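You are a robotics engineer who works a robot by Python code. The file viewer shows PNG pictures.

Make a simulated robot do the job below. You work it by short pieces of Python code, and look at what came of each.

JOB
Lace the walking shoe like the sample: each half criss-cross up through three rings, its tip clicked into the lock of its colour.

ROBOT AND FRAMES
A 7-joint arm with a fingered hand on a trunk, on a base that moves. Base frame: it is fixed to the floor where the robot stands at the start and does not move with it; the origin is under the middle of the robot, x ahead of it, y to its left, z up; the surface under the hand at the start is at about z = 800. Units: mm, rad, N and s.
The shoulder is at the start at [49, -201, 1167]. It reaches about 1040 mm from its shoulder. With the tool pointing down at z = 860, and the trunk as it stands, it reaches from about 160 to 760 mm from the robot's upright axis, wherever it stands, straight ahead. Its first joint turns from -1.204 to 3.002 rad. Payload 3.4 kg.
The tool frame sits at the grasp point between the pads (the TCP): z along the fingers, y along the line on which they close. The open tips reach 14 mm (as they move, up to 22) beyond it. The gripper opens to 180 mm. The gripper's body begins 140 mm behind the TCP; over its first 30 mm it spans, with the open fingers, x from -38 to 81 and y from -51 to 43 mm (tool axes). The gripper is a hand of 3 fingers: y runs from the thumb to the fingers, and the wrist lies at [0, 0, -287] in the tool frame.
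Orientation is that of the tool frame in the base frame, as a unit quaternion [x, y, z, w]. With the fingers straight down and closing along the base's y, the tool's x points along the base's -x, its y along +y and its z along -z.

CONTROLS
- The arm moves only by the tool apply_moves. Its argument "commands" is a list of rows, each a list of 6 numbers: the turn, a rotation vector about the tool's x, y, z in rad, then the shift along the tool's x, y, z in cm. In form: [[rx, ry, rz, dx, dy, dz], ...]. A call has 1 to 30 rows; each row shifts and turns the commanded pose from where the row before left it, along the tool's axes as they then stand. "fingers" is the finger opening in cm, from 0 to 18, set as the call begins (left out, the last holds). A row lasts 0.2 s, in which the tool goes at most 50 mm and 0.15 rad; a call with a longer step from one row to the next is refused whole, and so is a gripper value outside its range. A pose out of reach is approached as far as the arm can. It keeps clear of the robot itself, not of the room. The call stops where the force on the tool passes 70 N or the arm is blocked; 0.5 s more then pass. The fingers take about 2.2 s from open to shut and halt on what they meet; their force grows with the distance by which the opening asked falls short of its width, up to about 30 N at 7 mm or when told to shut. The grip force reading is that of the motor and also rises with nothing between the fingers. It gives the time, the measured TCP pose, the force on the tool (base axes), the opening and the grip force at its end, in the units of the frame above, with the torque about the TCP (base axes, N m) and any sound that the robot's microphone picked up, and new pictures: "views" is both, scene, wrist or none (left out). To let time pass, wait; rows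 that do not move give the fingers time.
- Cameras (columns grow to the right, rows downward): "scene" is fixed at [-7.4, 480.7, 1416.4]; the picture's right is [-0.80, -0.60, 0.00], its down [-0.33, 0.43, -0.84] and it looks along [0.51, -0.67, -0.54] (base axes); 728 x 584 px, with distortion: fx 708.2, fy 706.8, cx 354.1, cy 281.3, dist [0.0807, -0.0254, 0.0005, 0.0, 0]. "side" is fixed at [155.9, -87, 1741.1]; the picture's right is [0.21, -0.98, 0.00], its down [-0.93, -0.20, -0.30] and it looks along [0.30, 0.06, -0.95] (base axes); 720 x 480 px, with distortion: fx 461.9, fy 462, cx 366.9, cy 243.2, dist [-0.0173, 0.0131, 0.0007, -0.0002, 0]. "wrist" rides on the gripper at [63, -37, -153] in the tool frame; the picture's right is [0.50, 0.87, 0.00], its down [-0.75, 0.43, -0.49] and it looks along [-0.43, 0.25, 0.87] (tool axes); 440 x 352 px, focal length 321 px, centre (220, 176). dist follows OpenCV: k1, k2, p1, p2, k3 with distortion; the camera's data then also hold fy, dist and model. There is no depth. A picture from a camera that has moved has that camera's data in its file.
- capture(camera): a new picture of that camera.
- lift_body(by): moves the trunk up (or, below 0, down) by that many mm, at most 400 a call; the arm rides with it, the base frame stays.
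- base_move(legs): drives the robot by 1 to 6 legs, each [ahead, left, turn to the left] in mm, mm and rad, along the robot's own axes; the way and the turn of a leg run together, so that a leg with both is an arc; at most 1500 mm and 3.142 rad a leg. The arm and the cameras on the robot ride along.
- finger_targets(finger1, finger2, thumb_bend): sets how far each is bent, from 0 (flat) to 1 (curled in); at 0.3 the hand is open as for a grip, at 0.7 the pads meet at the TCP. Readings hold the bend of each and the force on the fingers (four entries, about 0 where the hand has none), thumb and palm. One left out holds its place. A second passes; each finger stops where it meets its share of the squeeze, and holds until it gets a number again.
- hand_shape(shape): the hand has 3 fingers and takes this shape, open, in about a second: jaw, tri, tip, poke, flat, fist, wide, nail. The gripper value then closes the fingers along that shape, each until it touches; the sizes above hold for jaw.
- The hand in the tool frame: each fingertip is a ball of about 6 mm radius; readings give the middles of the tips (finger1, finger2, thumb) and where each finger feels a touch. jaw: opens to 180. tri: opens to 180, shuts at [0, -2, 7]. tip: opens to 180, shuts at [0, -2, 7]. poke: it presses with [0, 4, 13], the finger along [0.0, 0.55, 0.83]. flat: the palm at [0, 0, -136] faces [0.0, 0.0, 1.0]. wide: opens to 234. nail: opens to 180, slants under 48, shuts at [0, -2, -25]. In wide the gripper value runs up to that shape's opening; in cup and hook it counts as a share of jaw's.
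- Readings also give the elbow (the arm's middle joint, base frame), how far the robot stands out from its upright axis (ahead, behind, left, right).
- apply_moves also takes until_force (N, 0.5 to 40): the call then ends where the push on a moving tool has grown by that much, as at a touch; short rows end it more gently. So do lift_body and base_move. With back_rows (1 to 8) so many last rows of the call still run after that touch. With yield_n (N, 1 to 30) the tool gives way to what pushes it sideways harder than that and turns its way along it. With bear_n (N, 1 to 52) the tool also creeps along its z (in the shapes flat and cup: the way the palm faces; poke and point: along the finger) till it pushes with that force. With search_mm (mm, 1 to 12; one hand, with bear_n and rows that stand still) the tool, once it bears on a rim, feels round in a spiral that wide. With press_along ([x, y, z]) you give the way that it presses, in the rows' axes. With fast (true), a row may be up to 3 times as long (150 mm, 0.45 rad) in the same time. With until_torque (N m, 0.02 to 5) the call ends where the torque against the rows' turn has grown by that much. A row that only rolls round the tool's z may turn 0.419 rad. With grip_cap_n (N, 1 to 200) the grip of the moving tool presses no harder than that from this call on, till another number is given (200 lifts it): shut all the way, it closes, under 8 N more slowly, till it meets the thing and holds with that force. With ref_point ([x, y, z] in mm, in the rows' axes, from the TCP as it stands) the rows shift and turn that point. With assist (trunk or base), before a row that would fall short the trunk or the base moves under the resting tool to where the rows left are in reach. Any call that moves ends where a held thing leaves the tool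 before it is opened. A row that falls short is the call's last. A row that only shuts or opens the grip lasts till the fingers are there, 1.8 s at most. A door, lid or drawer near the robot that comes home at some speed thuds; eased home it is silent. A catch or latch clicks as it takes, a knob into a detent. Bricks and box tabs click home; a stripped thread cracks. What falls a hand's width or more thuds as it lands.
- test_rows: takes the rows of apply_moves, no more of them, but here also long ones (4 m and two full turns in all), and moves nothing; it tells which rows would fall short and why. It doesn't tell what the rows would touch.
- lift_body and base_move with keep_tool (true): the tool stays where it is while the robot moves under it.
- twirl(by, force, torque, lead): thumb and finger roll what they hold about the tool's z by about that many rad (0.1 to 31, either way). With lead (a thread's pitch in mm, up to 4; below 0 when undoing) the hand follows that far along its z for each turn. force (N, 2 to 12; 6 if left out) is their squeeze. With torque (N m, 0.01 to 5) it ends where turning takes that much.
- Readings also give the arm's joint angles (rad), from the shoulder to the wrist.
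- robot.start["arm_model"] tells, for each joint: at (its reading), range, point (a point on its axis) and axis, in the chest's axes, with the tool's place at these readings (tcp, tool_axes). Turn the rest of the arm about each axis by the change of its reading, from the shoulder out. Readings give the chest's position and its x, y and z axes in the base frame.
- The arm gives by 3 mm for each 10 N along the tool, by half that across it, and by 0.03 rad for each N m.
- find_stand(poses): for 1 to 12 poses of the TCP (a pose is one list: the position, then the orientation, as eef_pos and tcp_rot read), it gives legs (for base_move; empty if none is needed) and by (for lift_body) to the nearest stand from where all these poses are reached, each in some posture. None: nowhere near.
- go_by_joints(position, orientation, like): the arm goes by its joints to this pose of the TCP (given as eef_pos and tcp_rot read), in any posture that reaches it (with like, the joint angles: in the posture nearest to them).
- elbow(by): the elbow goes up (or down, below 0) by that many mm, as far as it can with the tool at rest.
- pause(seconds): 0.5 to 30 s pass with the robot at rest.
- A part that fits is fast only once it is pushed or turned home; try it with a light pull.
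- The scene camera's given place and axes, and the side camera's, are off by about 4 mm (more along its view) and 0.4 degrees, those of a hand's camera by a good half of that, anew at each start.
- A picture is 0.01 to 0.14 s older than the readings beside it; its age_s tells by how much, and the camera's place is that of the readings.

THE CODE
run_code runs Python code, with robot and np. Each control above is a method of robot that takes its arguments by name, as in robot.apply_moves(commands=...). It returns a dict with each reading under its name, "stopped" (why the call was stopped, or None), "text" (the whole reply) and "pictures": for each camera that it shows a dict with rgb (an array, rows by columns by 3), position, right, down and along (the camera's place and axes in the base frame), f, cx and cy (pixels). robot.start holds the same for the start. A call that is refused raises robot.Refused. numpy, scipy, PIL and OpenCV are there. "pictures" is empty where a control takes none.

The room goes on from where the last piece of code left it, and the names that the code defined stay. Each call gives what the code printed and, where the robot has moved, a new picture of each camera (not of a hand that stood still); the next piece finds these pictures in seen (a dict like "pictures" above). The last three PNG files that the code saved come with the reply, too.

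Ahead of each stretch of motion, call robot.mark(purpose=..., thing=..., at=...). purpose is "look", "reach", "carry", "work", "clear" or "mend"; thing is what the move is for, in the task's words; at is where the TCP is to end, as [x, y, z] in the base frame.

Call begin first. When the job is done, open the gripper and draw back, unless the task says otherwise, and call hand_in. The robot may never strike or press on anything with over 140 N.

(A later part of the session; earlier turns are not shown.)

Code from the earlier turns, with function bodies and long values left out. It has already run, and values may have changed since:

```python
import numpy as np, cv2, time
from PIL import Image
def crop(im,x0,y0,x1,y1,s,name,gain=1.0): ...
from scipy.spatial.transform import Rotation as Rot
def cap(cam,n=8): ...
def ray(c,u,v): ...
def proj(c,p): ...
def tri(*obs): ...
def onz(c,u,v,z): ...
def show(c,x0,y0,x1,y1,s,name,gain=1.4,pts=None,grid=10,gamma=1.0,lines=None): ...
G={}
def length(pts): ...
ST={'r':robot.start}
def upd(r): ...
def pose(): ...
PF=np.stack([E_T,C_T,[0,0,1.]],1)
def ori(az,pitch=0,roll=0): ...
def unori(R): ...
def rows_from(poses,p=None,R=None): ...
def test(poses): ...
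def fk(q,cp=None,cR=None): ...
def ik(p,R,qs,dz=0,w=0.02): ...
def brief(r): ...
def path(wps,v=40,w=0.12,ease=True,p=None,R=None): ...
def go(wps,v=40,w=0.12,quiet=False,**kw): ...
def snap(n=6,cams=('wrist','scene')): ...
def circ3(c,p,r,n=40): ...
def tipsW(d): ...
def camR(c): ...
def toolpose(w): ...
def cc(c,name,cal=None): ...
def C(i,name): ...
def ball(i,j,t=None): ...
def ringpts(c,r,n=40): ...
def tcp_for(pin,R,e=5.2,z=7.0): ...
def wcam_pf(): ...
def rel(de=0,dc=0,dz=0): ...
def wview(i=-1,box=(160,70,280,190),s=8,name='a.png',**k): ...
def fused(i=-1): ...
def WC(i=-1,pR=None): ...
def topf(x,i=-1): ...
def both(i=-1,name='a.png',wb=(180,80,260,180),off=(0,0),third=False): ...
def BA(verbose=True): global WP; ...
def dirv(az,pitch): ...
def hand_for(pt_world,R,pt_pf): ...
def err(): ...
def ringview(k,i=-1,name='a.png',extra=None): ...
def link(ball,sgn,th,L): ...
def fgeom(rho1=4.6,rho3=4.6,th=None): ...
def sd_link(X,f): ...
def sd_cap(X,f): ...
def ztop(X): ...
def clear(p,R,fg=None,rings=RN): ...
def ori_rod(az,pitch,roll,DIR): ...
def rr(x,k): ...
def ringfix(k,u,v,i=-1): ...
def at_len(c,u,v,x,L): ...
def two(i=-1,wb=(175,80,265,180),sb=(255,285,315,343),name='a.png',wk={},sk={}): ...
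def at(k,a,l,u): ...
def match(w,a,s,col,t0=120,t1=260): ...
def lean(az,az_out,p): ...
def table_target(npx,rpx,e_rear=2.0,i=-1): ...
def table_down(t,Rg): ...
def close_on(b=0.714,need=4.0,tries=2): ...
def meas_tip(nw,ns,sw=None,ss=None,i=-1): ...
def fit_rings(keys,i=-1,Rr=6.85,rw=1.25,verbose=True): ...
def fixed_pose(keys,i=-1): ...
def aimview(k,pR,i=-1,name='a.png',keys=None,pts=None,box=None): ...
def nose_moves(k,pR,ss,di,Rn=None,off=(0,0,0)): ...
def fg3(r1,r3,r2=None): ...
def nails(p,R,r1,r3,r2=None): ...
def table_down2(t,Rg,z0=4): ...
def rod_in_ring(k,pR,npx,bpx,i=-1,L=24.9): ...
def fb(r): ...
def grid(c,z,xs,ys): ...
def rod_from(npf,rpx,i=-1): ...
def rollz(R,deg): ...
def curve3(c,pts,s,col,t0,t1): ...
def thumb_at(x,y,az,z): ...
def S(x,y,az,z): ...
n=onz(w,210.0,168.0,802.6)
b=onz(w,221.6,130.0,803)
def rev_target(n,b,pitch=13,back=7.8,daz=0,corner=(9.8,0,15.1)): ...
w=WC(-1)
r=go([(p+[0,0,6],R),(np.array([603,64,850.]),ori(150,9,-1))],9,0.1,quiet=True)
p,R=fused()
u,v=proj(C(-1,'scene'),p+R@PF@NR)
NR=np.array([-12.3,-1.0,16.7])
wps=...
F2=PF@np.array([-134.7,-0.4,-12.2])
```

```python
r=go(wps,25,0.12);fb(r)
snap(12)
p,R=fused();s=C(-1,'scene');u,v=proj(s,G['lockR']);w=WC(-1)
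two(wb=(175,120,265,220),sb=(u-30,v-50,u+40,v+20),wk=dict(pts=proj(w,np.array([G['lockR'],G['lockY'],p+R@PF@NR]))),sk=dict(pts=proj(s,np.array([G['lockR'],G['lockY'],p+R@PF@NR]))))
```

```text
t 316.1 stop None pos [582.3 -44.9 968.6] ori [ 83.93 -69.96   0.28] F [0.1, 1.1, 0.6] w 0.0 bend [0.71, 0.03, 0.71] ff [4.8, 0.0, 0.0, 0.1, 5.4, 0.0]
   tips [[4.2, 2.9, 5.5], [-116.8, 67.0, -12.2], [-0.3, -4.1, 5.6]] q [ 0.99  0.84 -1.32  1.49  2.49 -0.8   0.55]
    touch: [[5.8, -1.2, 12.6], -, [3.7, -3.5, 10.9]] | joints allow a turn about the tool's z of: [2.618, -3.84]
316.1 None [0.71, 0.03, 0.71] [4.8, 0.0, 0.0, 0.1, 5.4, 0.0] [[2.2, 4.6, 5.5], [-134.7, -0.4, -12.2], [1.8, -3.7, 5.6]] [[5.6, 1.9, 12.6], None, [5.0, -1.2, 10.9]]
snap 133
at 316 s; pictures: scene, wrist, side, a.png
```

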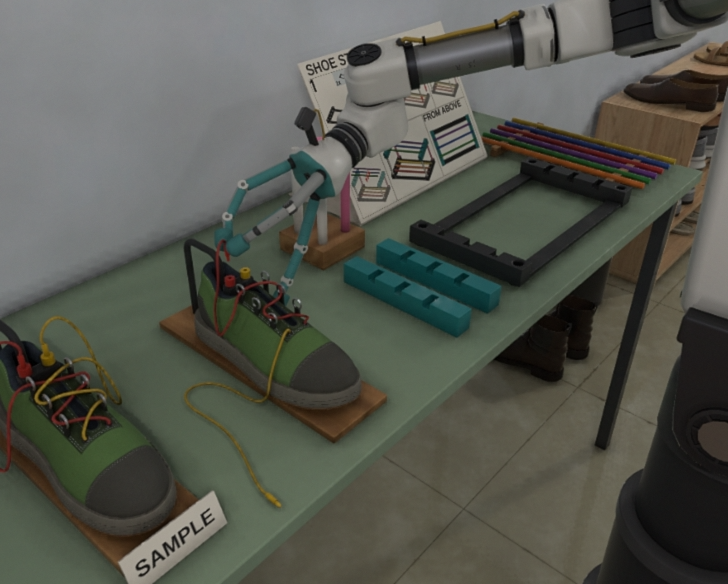

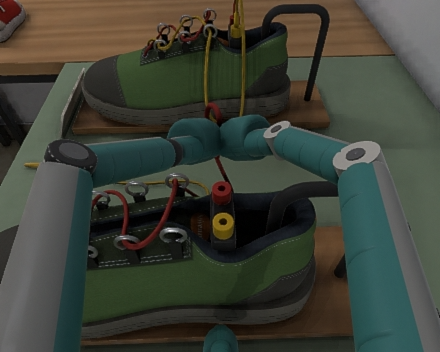

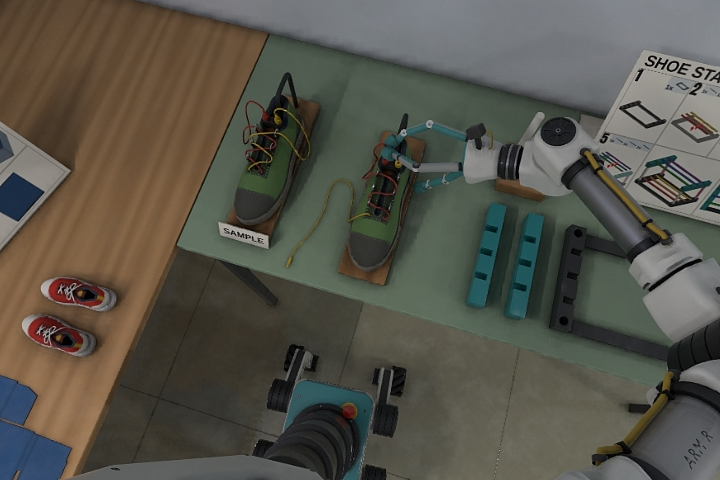

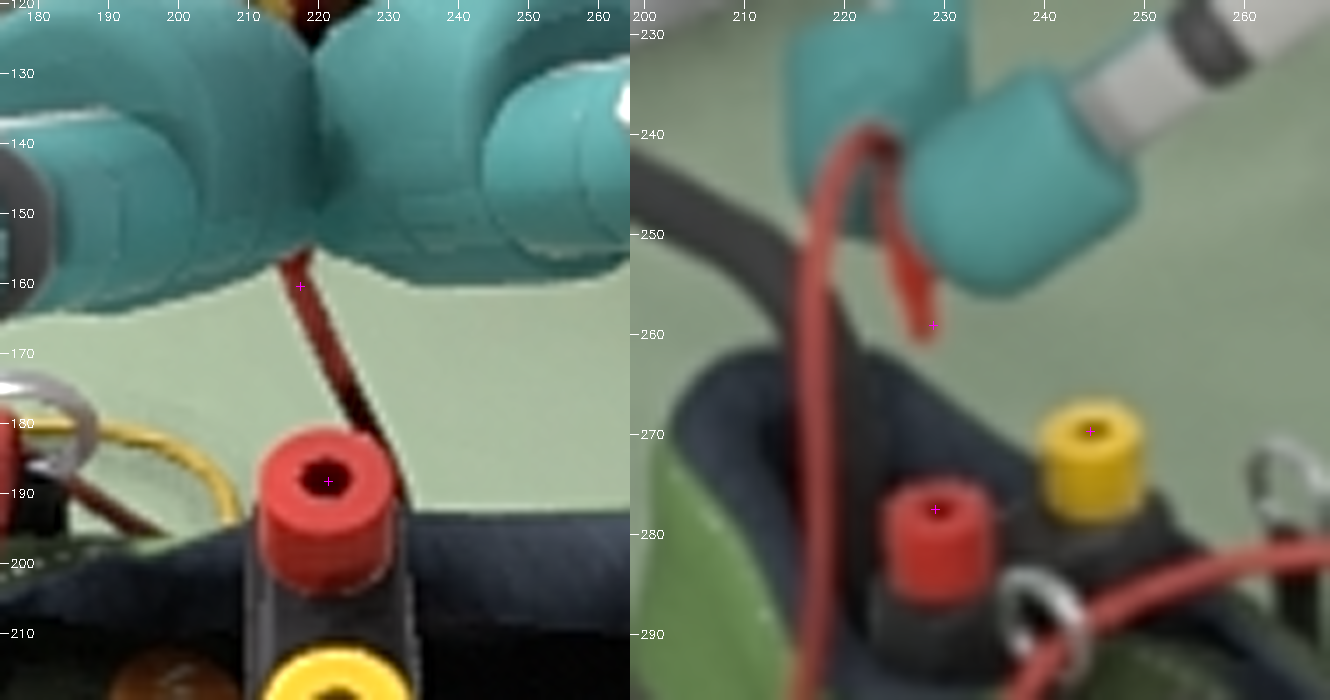

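```python
snap(24)
a=show(WC(-1),200,145,235,175,20,None,3.0,gamma=0.8,grid=5);b_=show(C(-1,'scene'),212,235,242,265,20,None,1.7,gamma=.9,grid=5)
Image.fromarray(np.hstack([a,b_])).save('a.png')
sd=cc(cap('side',16),'side');u,v=proj(sd,G['lockR'])
show(sd,u-25,v-35,u+35,v+25,13,'b.png',1.8,gamma=.85,pts=proj(sd,np.array([G['lockR'],G['lockY'],p+R@PF@NR])));
```

```text
snap 134
at 316 s; pictures: a.png, b.png
```

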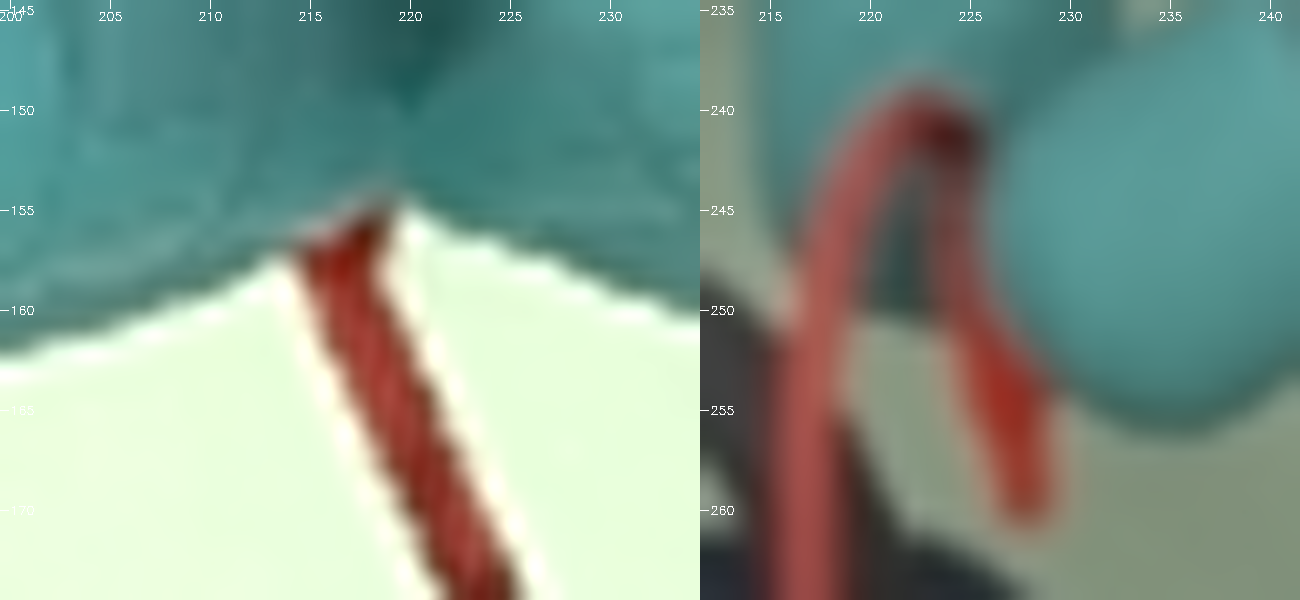

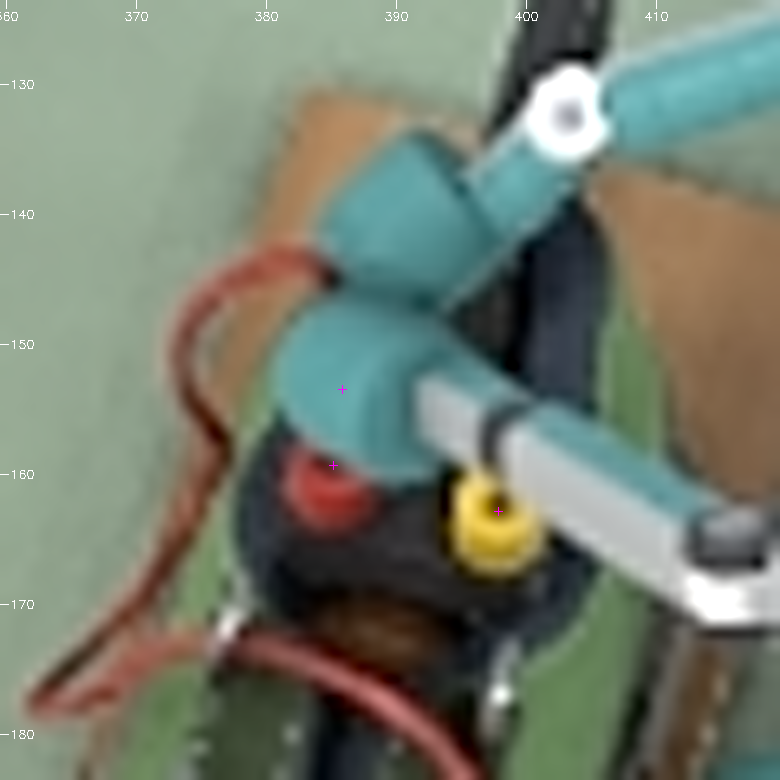

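```python
p,R=fused();s=C(-1,'scene');w=WC(-1)
print('lock px',proj(w,G['lockR']),proj(s,G['lockR']),proj(w,G['lockY']),proj(s,G['lockY']))
for nw in ((216.3,158.6),(216.3,159.6)):
    x,e=tri((w,*nw),(s,227.9,260.8));npf=topf(x);print('nose',x,e,npf,'rel lock',x-G['lockR'])
    for h in ((5,0.4,12.8),(5,0.4,13.4)):
        d=npf-np.array(h);d/=np.linalg.norm(d);dw=R@PF@d;print('   d pf',d,'tilt',np.degrees(np.arcsin(d[2])).round(1),'world',dw,'rear px',proj(s,x-25*dw),'vertical px',proj(s,x+[0,0,25]))
a=show(w,205,175,240,235,14,None,2.0,gamma=0.85,grid=5,lines=[proj(w,G[k]+np.array([[r*np.cos(t),r*np.sin(t),0] for t in np.linspace(0,6.29,30)])) for k in ('lockR','lockY') for r in (2.35,7)])
b_=show(s,215,235,255,291,15,None,1.7,gamma=.9,grid=5,lines=[proj(s,G[k]+np.array([[r*np.cos(t),r*np.sin(t),0] for t in np.linspace(0,6.29,30)])) for k in ('lockR','lockY') for r in (2.35,7)]+[proj(s,np.array([x,x-25*dw]))])
Image.fromarray(np.hstack([a,b_])).save('a.png')
```

```text
lock px [221.4  188.32] [229.06 277.44] [222.25 221.47] [244.58 269.66]
nose [581.82 -30.23 950.91] [0.1, 0.1] [-12.52  -1.8   19.38] rel lock [-3.01  1.69 27.16]
   d pf [-0.93 -0.12  0.35] tilt 20.4 world [-0.12  0.02 -0.99] rear px [224.63 242.88] vertical px [225.96 243.64]
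   d pf [-0.94 -0.12  0.32] tilt 18.7 world [-0.12 -0.01 -0.99] rear px [224.14 243.09] vertical px [225.96 243.64]
nose [581.94 -30.57 950.59] [0.1, 0.1] [-12.94  -1.65  19.19] rel lock [-2.89  1.35 26.84]
   d pf [-0.94 -0.11  0.33] tilt 19.5 world [-0.11  0.   -0.99] rear px [224.64 243.14] vertical px [226.11 243.73]
   d pf [-0.95 -0.11  0.31] tilt 17.8 world [-0.11 -0.03 -0.99] rear px [224.15 243.36] vertical px [226.11 243.73]
at 316 s; pictures: a.png
```

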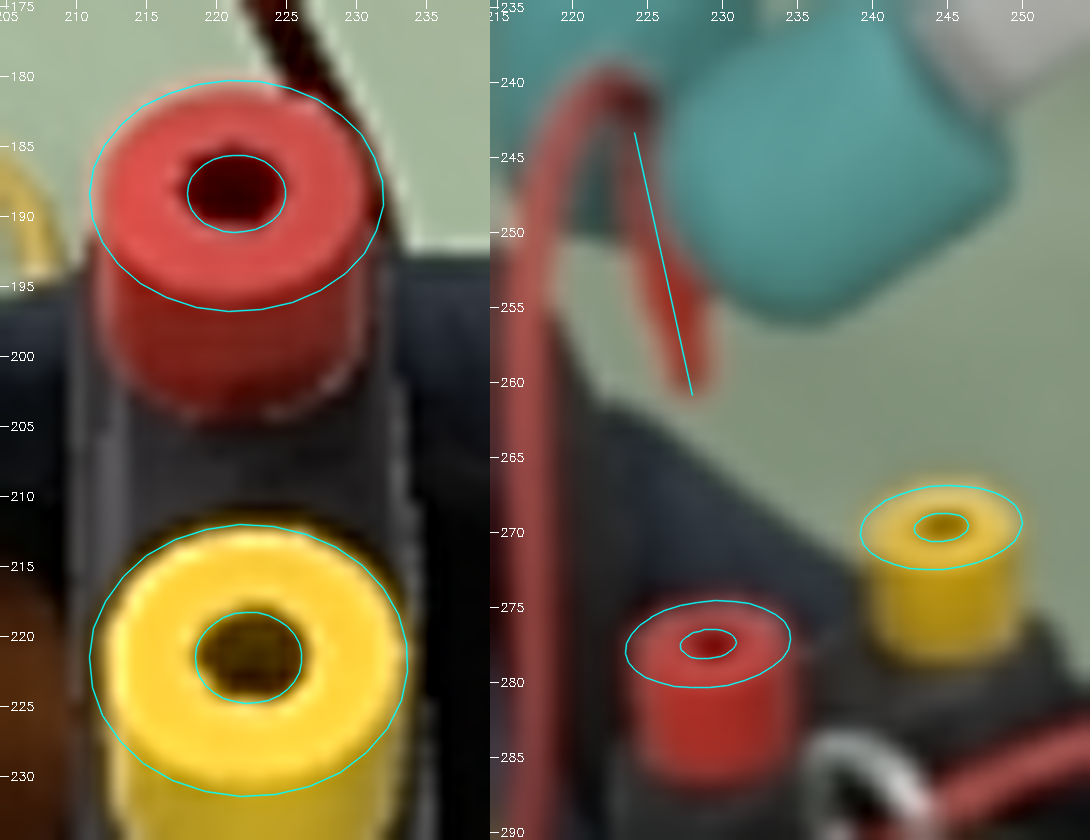

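```python
x,e=tri((w,216.3,158.9),(s,227.9,260.8));NR=topf(x);DR=np.array([-0.935,-0.115,0.335]);DR/=np.linalg.norm(DR)
def align(R,DR,target):
    a=R@PF@DR;t=np.array(target,float)/np.linalg.norm(target);k=np.cross(a,t)
    return Rot.from_rotvec(k/np.linalg.norm(k)*np.arcsin(np.linalg.norm(k))).as_matrix()@R
Rl=align(pose()[1],DR,[-0.01,-0.025,-1]);print(unori(Rl))
HOLE=G['lockR']+np.array([-0.15,0.3,0])
tp=hand_for(HOLE+[0,0,4.5]-err(),Rl,NR)
fin=hand_for(HOLE+[0,0,-9],Rl,NR);print('f2 at the end',fin[0]+Rl@F2,clear(*fin,fg=fg3(4.6,4.4),rings=['L3','R3','lockR','lockY']))
r=go([tp],7,0.05);fb(r)
snap(20)
def lockview(k='lockR',i=-1,name='a.png'):
    p,R=fused(i);w=WC(i);s=C(i,'scene');x=p+R@PF@NR;dw=R@PF@DR
    circ=lambda c:[proj(c,G[j]+np.array([[r*np.cos(t),r*np.sin(t),0] for t in np.linspace(0,6.29,30)])) for j in ('lockR','lockY') for r in (2.35,6.5)]
    u,v=proj(s,G[k]).astype(int)
    a=show(w,198,145,242,205,14,None,2.4,gamma=0.8,grid=5,lines=circ(w),pts=proj(w,x))
    b_=show(s,u-18,v-26,u+22,v+16,20,None,1.8,gamma=.85,grid=5,lines=circ(s),pts=proj(s,np.array([x,x-8.7*dw,x-25*dw])))
    Image.fromarray(np.hstack([a,b_])).save(name);print('model nose rel lock',x-G[k],'hole px',proj(w,G[k]),proj(s,G[k]))
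lockview()
```

```text
[ 99.93 -67.96 -16.66]
f2 at the end [ 589.85 -106.01  813.1 ] {'L3': (17.7, 8.3), 'R3': (15.4, 17.0), 'lockR': (2.9, 0.8), 'lockY': (10.3, 9.4), 'top': (20.3, 14.4)}
t 317.7 stop None pos [584.6 -44.  947.3] ori [100.1  -68.04 -17.06] F [0.0, -0.8, -0.3] w 0.0 bend [0.71, 0.03, 0.71] ff [4.7, 0.0, 0.1, 0.0, 5.5, 0.1]
   tips [[4.2, 2.9, 5.5], [-116.8, 67.0, -12.2], [-0.3, -4.1, 5.6]] q [ 0.94  0.83 -1.3   1.49  2.45 -0.75  0.45]
    touch: [[5.2, -1.1, 12.5], -, [2.4, -4.2, 10.9]] | joints allow a turn about the tool's z of: [2.793, -3.665]
317.7 None [0.71, 0.03, 0.71] [4.7, 0.0, 0.1, 0.0, 5.5, 0.1] [[2.2, 4.6, 5.5], [-134.7, -0.4, -12.2], [1.8, -3.7, 5.6]] [[5.1, 1.6, 12.5], None, [4.2, -2.4, 10.9]]
snap 135
model nose rel lock [1.66 1.98 4.84] hole px [213.07 166.68] [229.06 277.44]
at 318 s; pictures: scene, wrist, side, a.png
```

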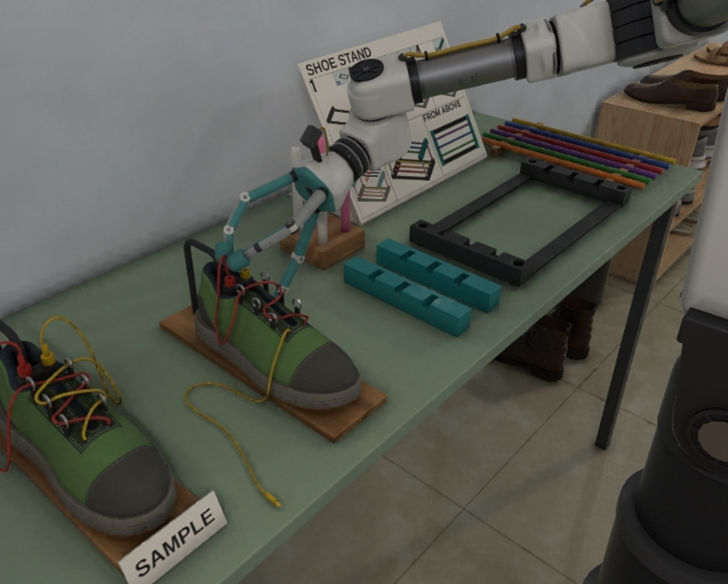

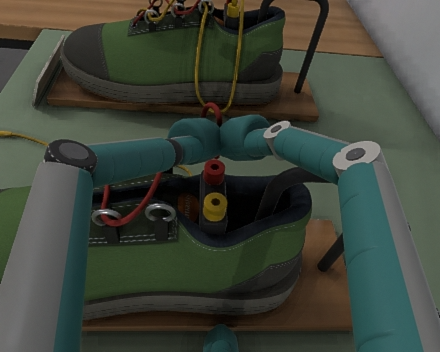

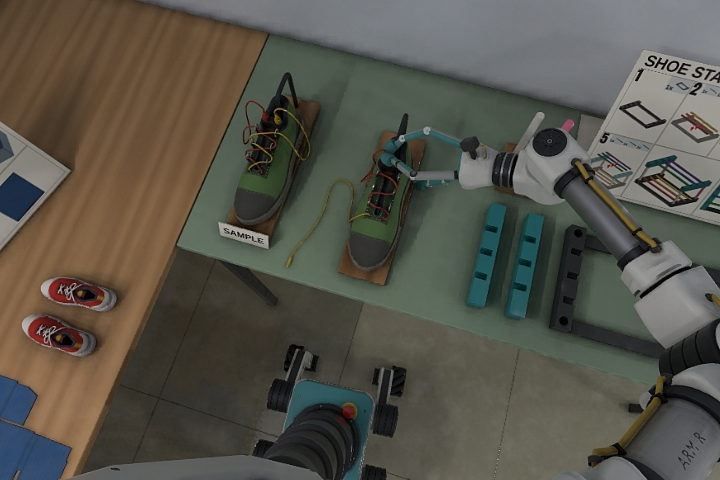

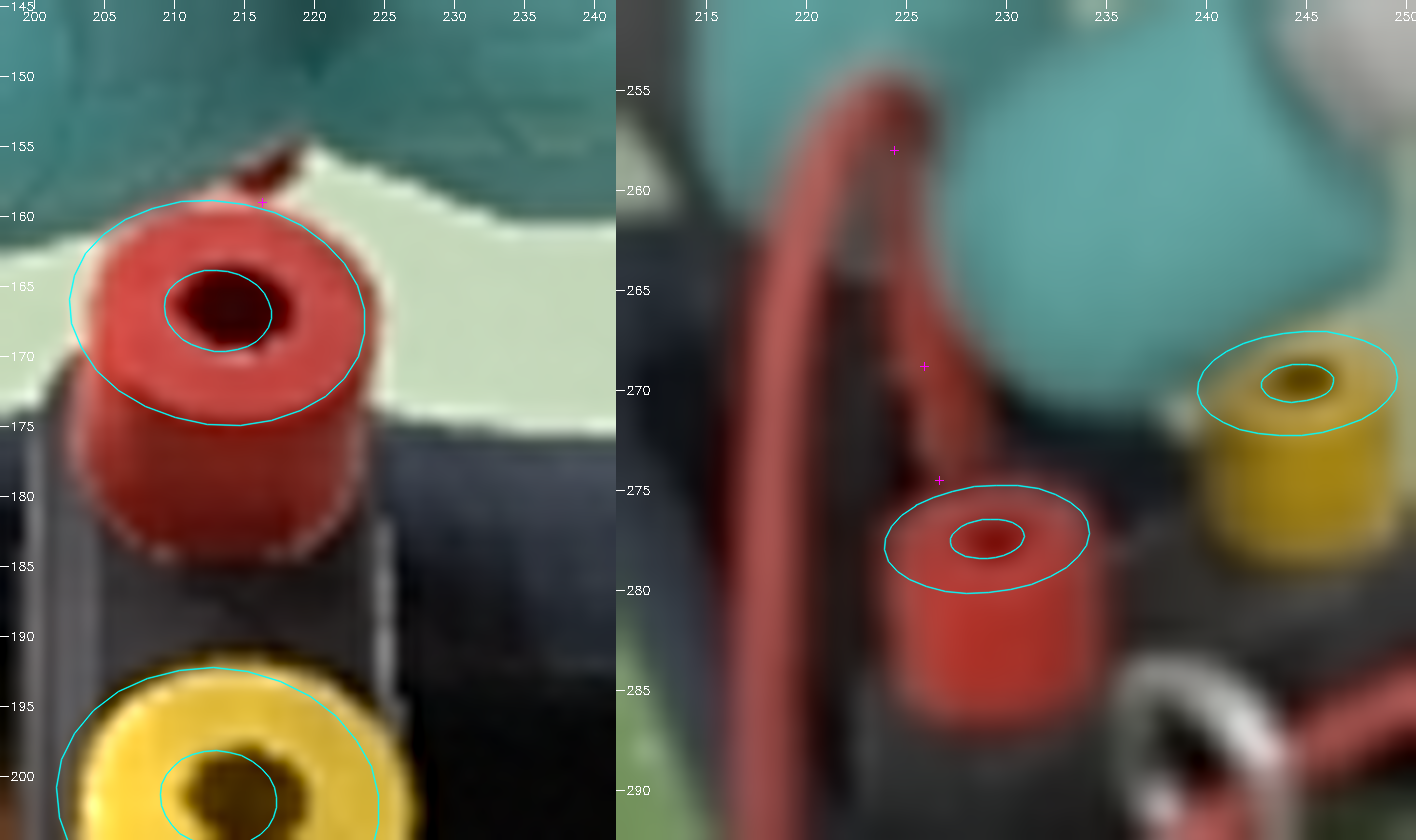

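```python
w=WC(-1);s=C(-1,'scene')
h,e=tri((w,214.4,166.4),(s,229.4,277.3));print(h-G['lockR'],e)
x,e=tri((w,216.2,158.8),(s,227.5,274.7));print(x-h,e,topf(x)-topf(h)+topf(G['lockR']))
off=x-h
```

```text
[ 0.37 -0.36  0.18] [0.5, 0.5]
[0.82 1.99 4.68] [0.5, 0.5] [-12.73  -2.61  19.28]
at 318 s; pictures: none, as the robot has not moved
```

```python
p,R=pose()
robot.mark(purpose='work',thing='red tip into the red lock',at=[float(x) for x in p+[-0.8,-2,-13.7]])
r=upd(robot.apply_moves(commands=rows_from([(p+[-0.6,-1.5,-1.0],R),(p+[-0.8,-2.0,-2.4],R),(p+[-0.8,-2.0,-3.2],R)])));fb(r)
snap(20);lockview()
```

```text
318.7 None [0.71, 0.03, 0.71] [4.8, 0.0, 0.0, 0.0, 5.6, 0.0] [[2.2, 4.6, 5.5], [-134.7, -0.4, -12.2], [1.8, -3.7, 5.6]] [[4.1, 1.1, 11.8], None, [4.7, -1.6, 11.5]]
snap 136
model nose rel lock [-0.69  0.24  2.16] hole px [217.05 161.63] [229.06 277.44]
at 319 s; pictures: scene, wrist, side, a.png
```

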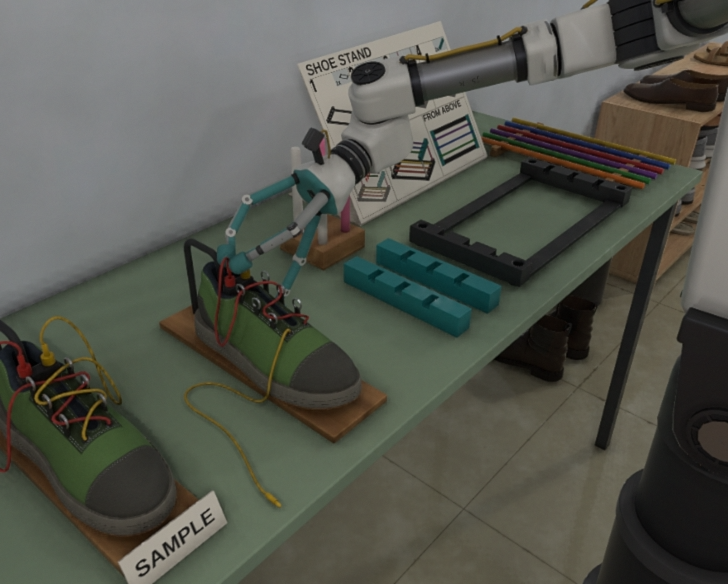

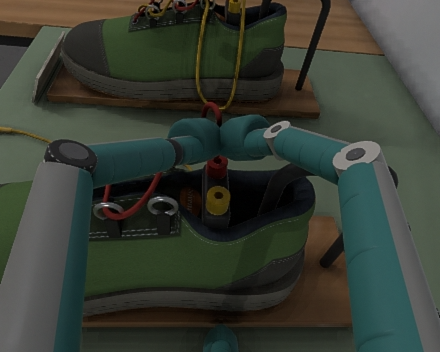

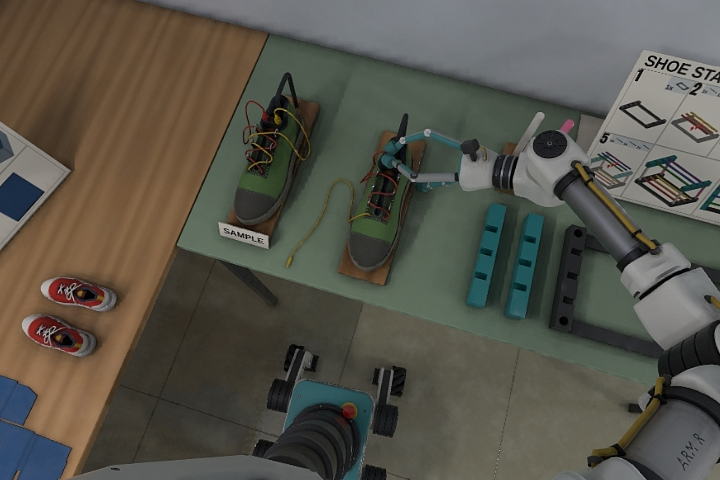

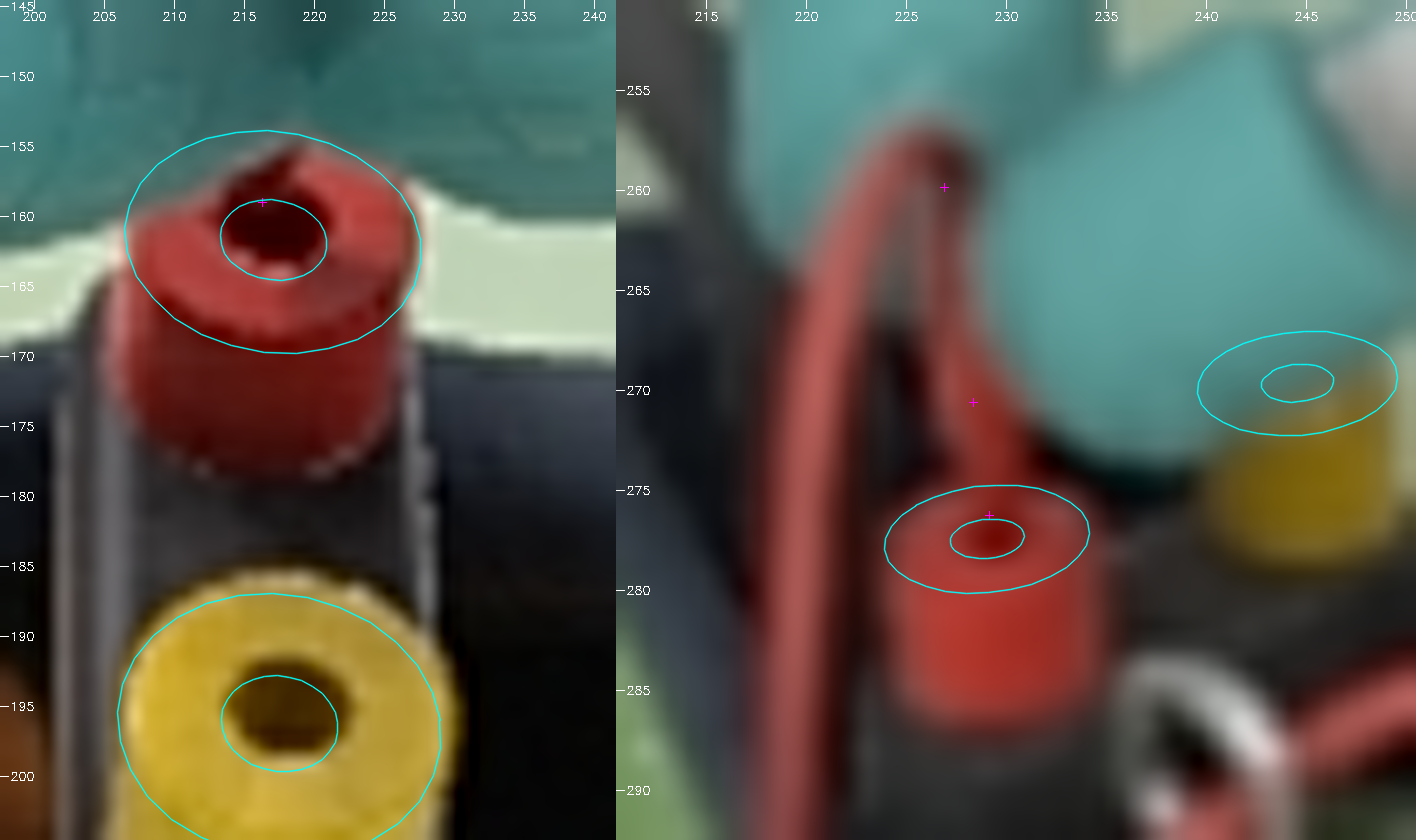

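```python
p,R=pose();t=p+[0.3,0.1,0]
r=upd(robot.apply_moves(commands=rows_from([(t+[0,0,-z],R) for z in (1,2,3,4,5,6,7)]),until_force=3.0));brief(r);fb(r)
snap(20);lockview()
```

```text
t 320.9 stop stopped in row 7: the force on the tool changed by as much as was asked; the commanded pose now lies on the row's line, as far along as the tool got pos [583.6 -46.9 939.8] ori [100.46 -68.03 -17.31] F [1.3, -0.9, 1.5] w 0.0 bend [0.71, 0.03, 0.71] ff [4.8, 0.0, 0.0, 0.0, 5.8, 0.1]
   tips [[4.7, 1.7, 6.8], [-116.8, 67.0, -12.2], [-0.4, -4.9, 6.7]] q [ 0.92  0.82 -1.29  1.46  2.45 -0.76  0.42]
    touch: [[4.1, -2.7, 12.3], -, [2.9, -5.6, 10.4]] | joints allow a turn about the tool's z of: [2.793, -3.665] | stopped in row 7: the force on the tool changed by as much as was asked; the commanded pose now lies on the row's line, as far along as the tool got
320.9 stopped in row 7: the force on the tool changed by as much as was asked; the commanded pose now lies on the row's line, as far along as the tool got [0.71, 0.03, 0.71] [4.8, 0.0, 0.0, 0.0, 5.8, 0.1] [[3.2, 3.8, 6.8], [-134.7, -0.4, -12.2], [2.1, -4.4, 6.7]] [[4.9, -0.3, 12.3], None, [5.3, -3.4, 10.4]]
snap 137
model nose rel lock [ 0.73 -1.28 -2.34] hole px [215.23 154.78] [229.06 277.44]
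at 321 s; pictures: scene, wrist, side, a.png
```

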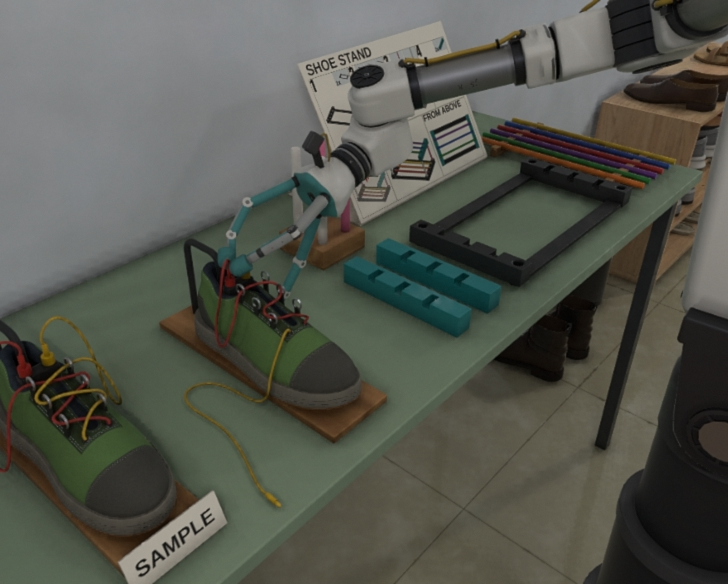

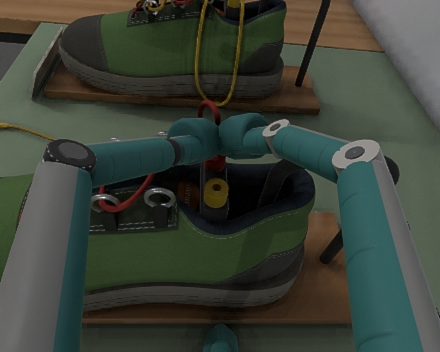

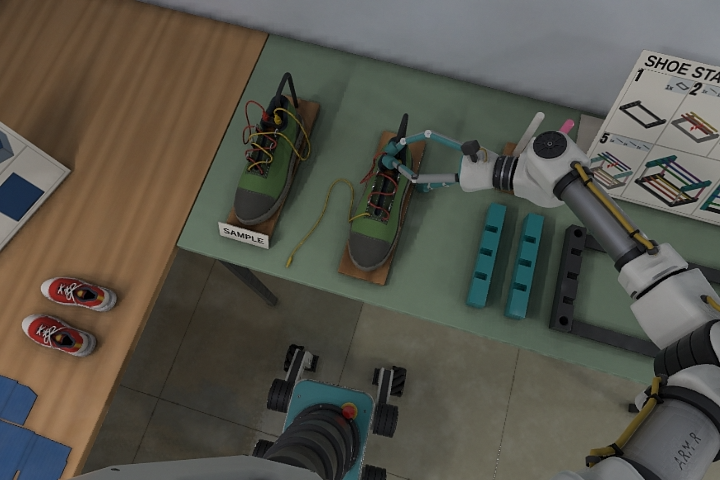

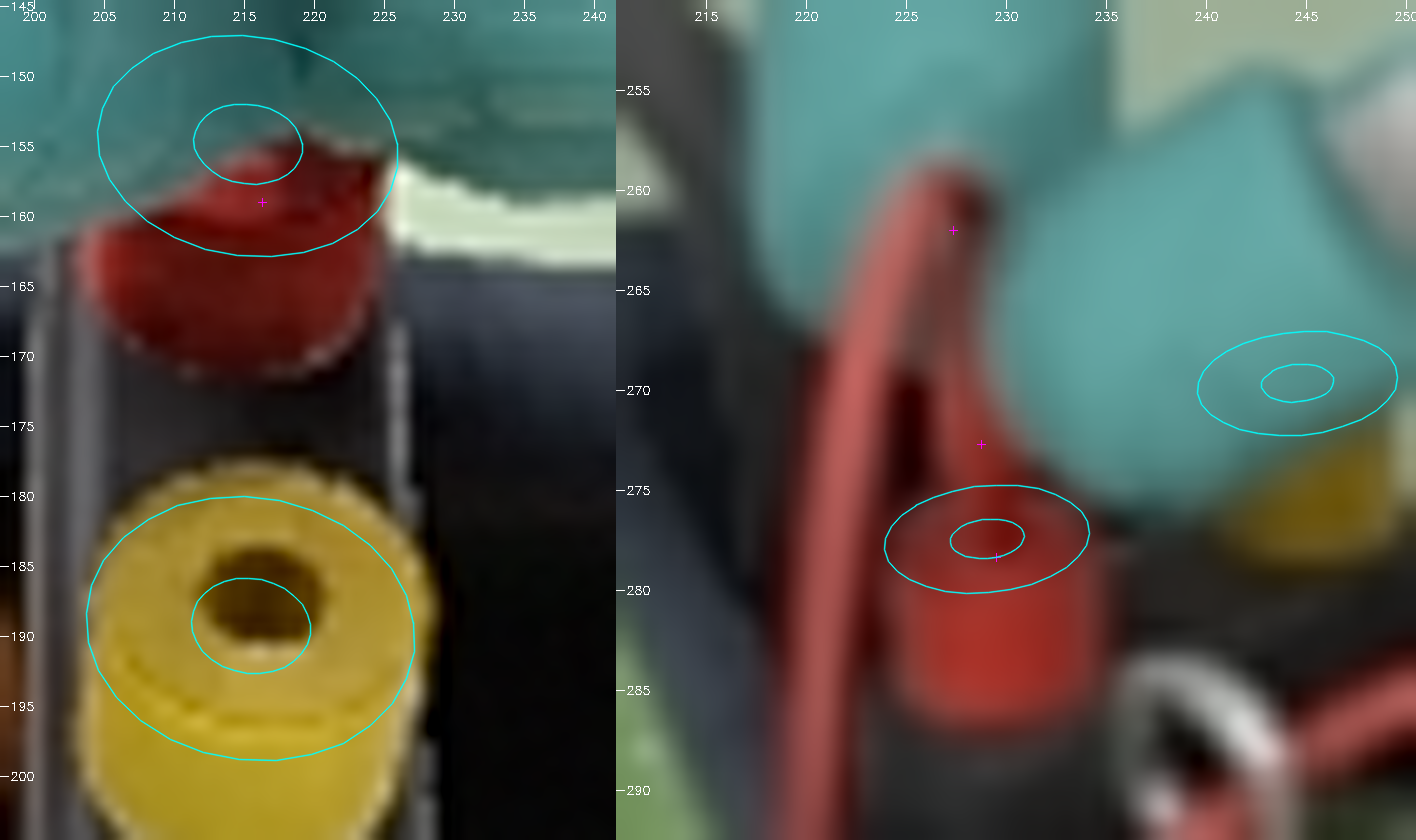

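```python
p,R=pose();t=p+[-0.2,0.4,0]
r=upd(robot.apply_moves(commands=rows_from([(t+[0,0,-z],R) for z in (0.8,1.6,2.4,3.2,4.0,4.8,5.6)]),until_force=3.0));brief(r);fb(r);print(r['ft_torque'])
snap(20);lockview()
```

```text
t 323.2 stop stopped in row 7: the held thing left the tool; the commanded pose is now the measured one pos [582.7 -47.6 931.8] ori [100.29 -68.   -17.07] F [0.4, 0.3, -0.8] w 0.0 bend [0.71, 0.03, 0.71] ff [0.0, 0.0, 0.0, 0.1, 0.1, 0.0]
   tips [[3.8, 3.2, 6.2], [-116.8, 67.0, -12.2], [0.3, -4.7, 6.5]] q [ 0.91  0.81 -1.28  1.45  2.45 -0.77  0.41]
    joints allow a turn about the tool's z of: [2.793, -3.665] | stopped in row 7: the held thing left the tool; the commanded pose is now the measured one
323.2 stopped in row 7: the held thing left the tool; the commanded pose is now the measured one [0.71, 0.03, 0.71] [0.0, 0.0, 0.0, 0.1, 0.1, 0.0] [[1.7, 4.7, 6.2], [-134.7, -0.4, -12.2], [2.6, -3.9, 6.5]] []
[0.01, 0.01, 0.01]
snap 138
model nose rel lock [-0.48 -1.38 -9.88] hole px [218.5  145.85] [229.06 277.44]
at 323 s; pictures: scene, wrist, side, a.png
```

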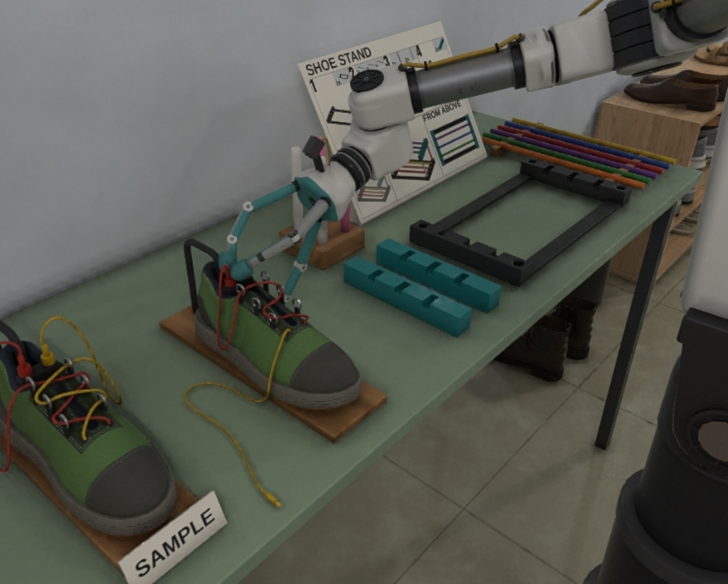

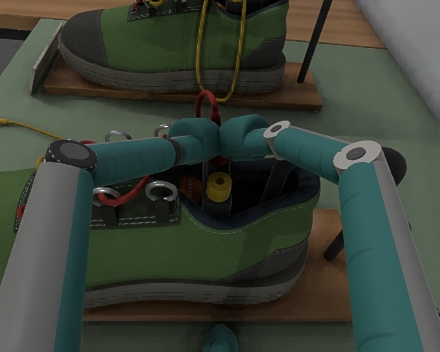

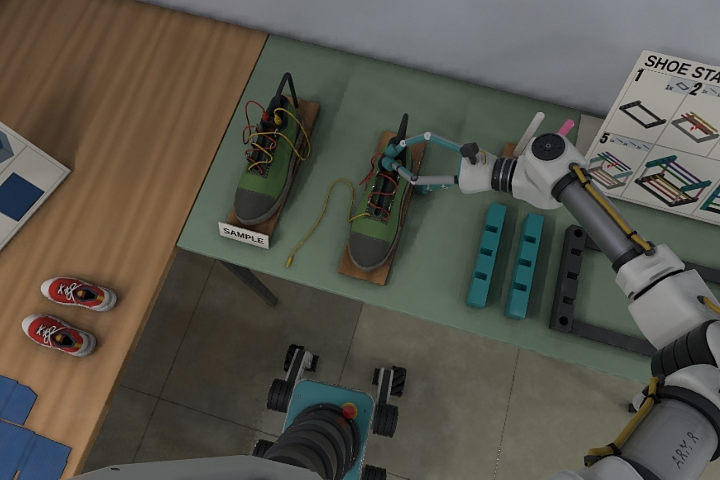

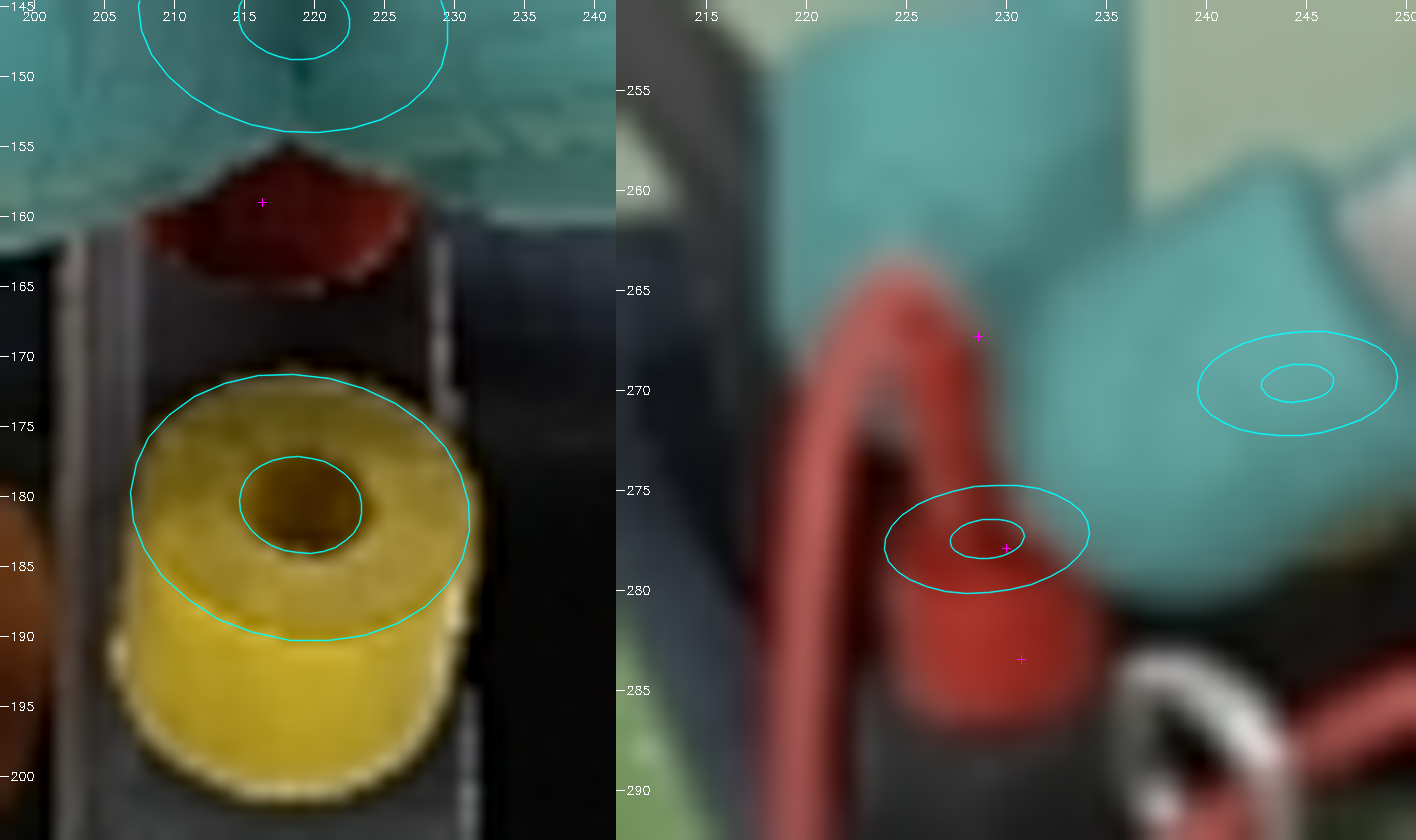

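```python
print(ST['r']['text']);print([k for k in ST['r'].keys()])
snap(24)
s=C(-1,'scene');u,v=proj(s,G['lockR']).astype(int)
a=show(s,u-18,v-28,u+18,v+14,20,None,2.0,gamma=.85,grid=5,pts=proj(s,np.array([G['lockR']+[0,0,z] for z in (0,8,16,24)])))
# sample lock for comparison
b_=show(s,28,328,64,370,20,None,1.6,gamma=.9,grid=5)
Image.fromarray(np.hstack([a,b_])).save('a.png')
sd=cc(cap('side',16),'side');u,v=proj(sd,G['lockR'])
show(sd,u-25,v-30,u+30,v+25,14,'b.png',1.8,gamma=.85,pts=proj(sd,np.array([G['lockR'],G['lockR']+[0,0,16]])));
show(WC(-1),185,80,245,135,14,'c.png',2.2,gamma=.8,grid=5,pts=proj(WC(-1),np.array([G['lockR']+[0,0,z] for z in (16,24,32)])));
```

```text
clock: 323.2
eef_pos: [582.7, -47.6, 931.8]
tcp_rot: [0.718, 0.404, 0.344, -0.45]
force: [0.4, 0.3, -0.8]
ft_torque: [0.01, 0.01, 0.01]
grip_width: 0.0
gripper_force: 0.1
shape: fingers
bend: [0.71, 0.03, 0.71]
finger forces: [0.0, 0.0, 0.0, 0.1, 0.1, 0.0]
fingertips: [[3.8, 3.2, 6.2], [-116.8, 67.0, -12.2], [0.3, -4.7, 6.5]]
joint angles: [0.909, 0.815, -1.281, 1.454, 2.449, -0.768, 0.414]
elbow: [254.2, -460.3, 1204.4]
joints allow a turn about the tool's z of: [2.793, -3.665]
trunk travel left (down, up): [-478.0, 65.0]
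robot x, y, heading: [-0.8, -0.8, -0.0]
stands out: [629.0, 256.0, 239.0, 545.0]
chest position: [5.2, -6.0, 1372.4]
chest axes: [[1.0, 0.0, -0.005], [0.0, 1.0, 0.0047], [0.005, -0.0047, 1.0]]
stopped in row 7: the held thing left the tool; the commanded pose is now the measured one
['stopped', 'text', 'clock', 'eef_pos', 'tcp_rot', 'force', 'ft_torque', 'grip_width', 'gripper_force', 'shape', 'bend', 'finger forces', 'fingertips', 'joint angles', 'elbow', "joints allow a turn about the tool's z of", 'trunk travel left (down, up)', 'robot x, y, heading', 'stands out', 'chest position', 'chest axes', 'stopped in row 7', 'pictures']
snap 139
at 323 s; pictures: a.png, b.png, c.png
```

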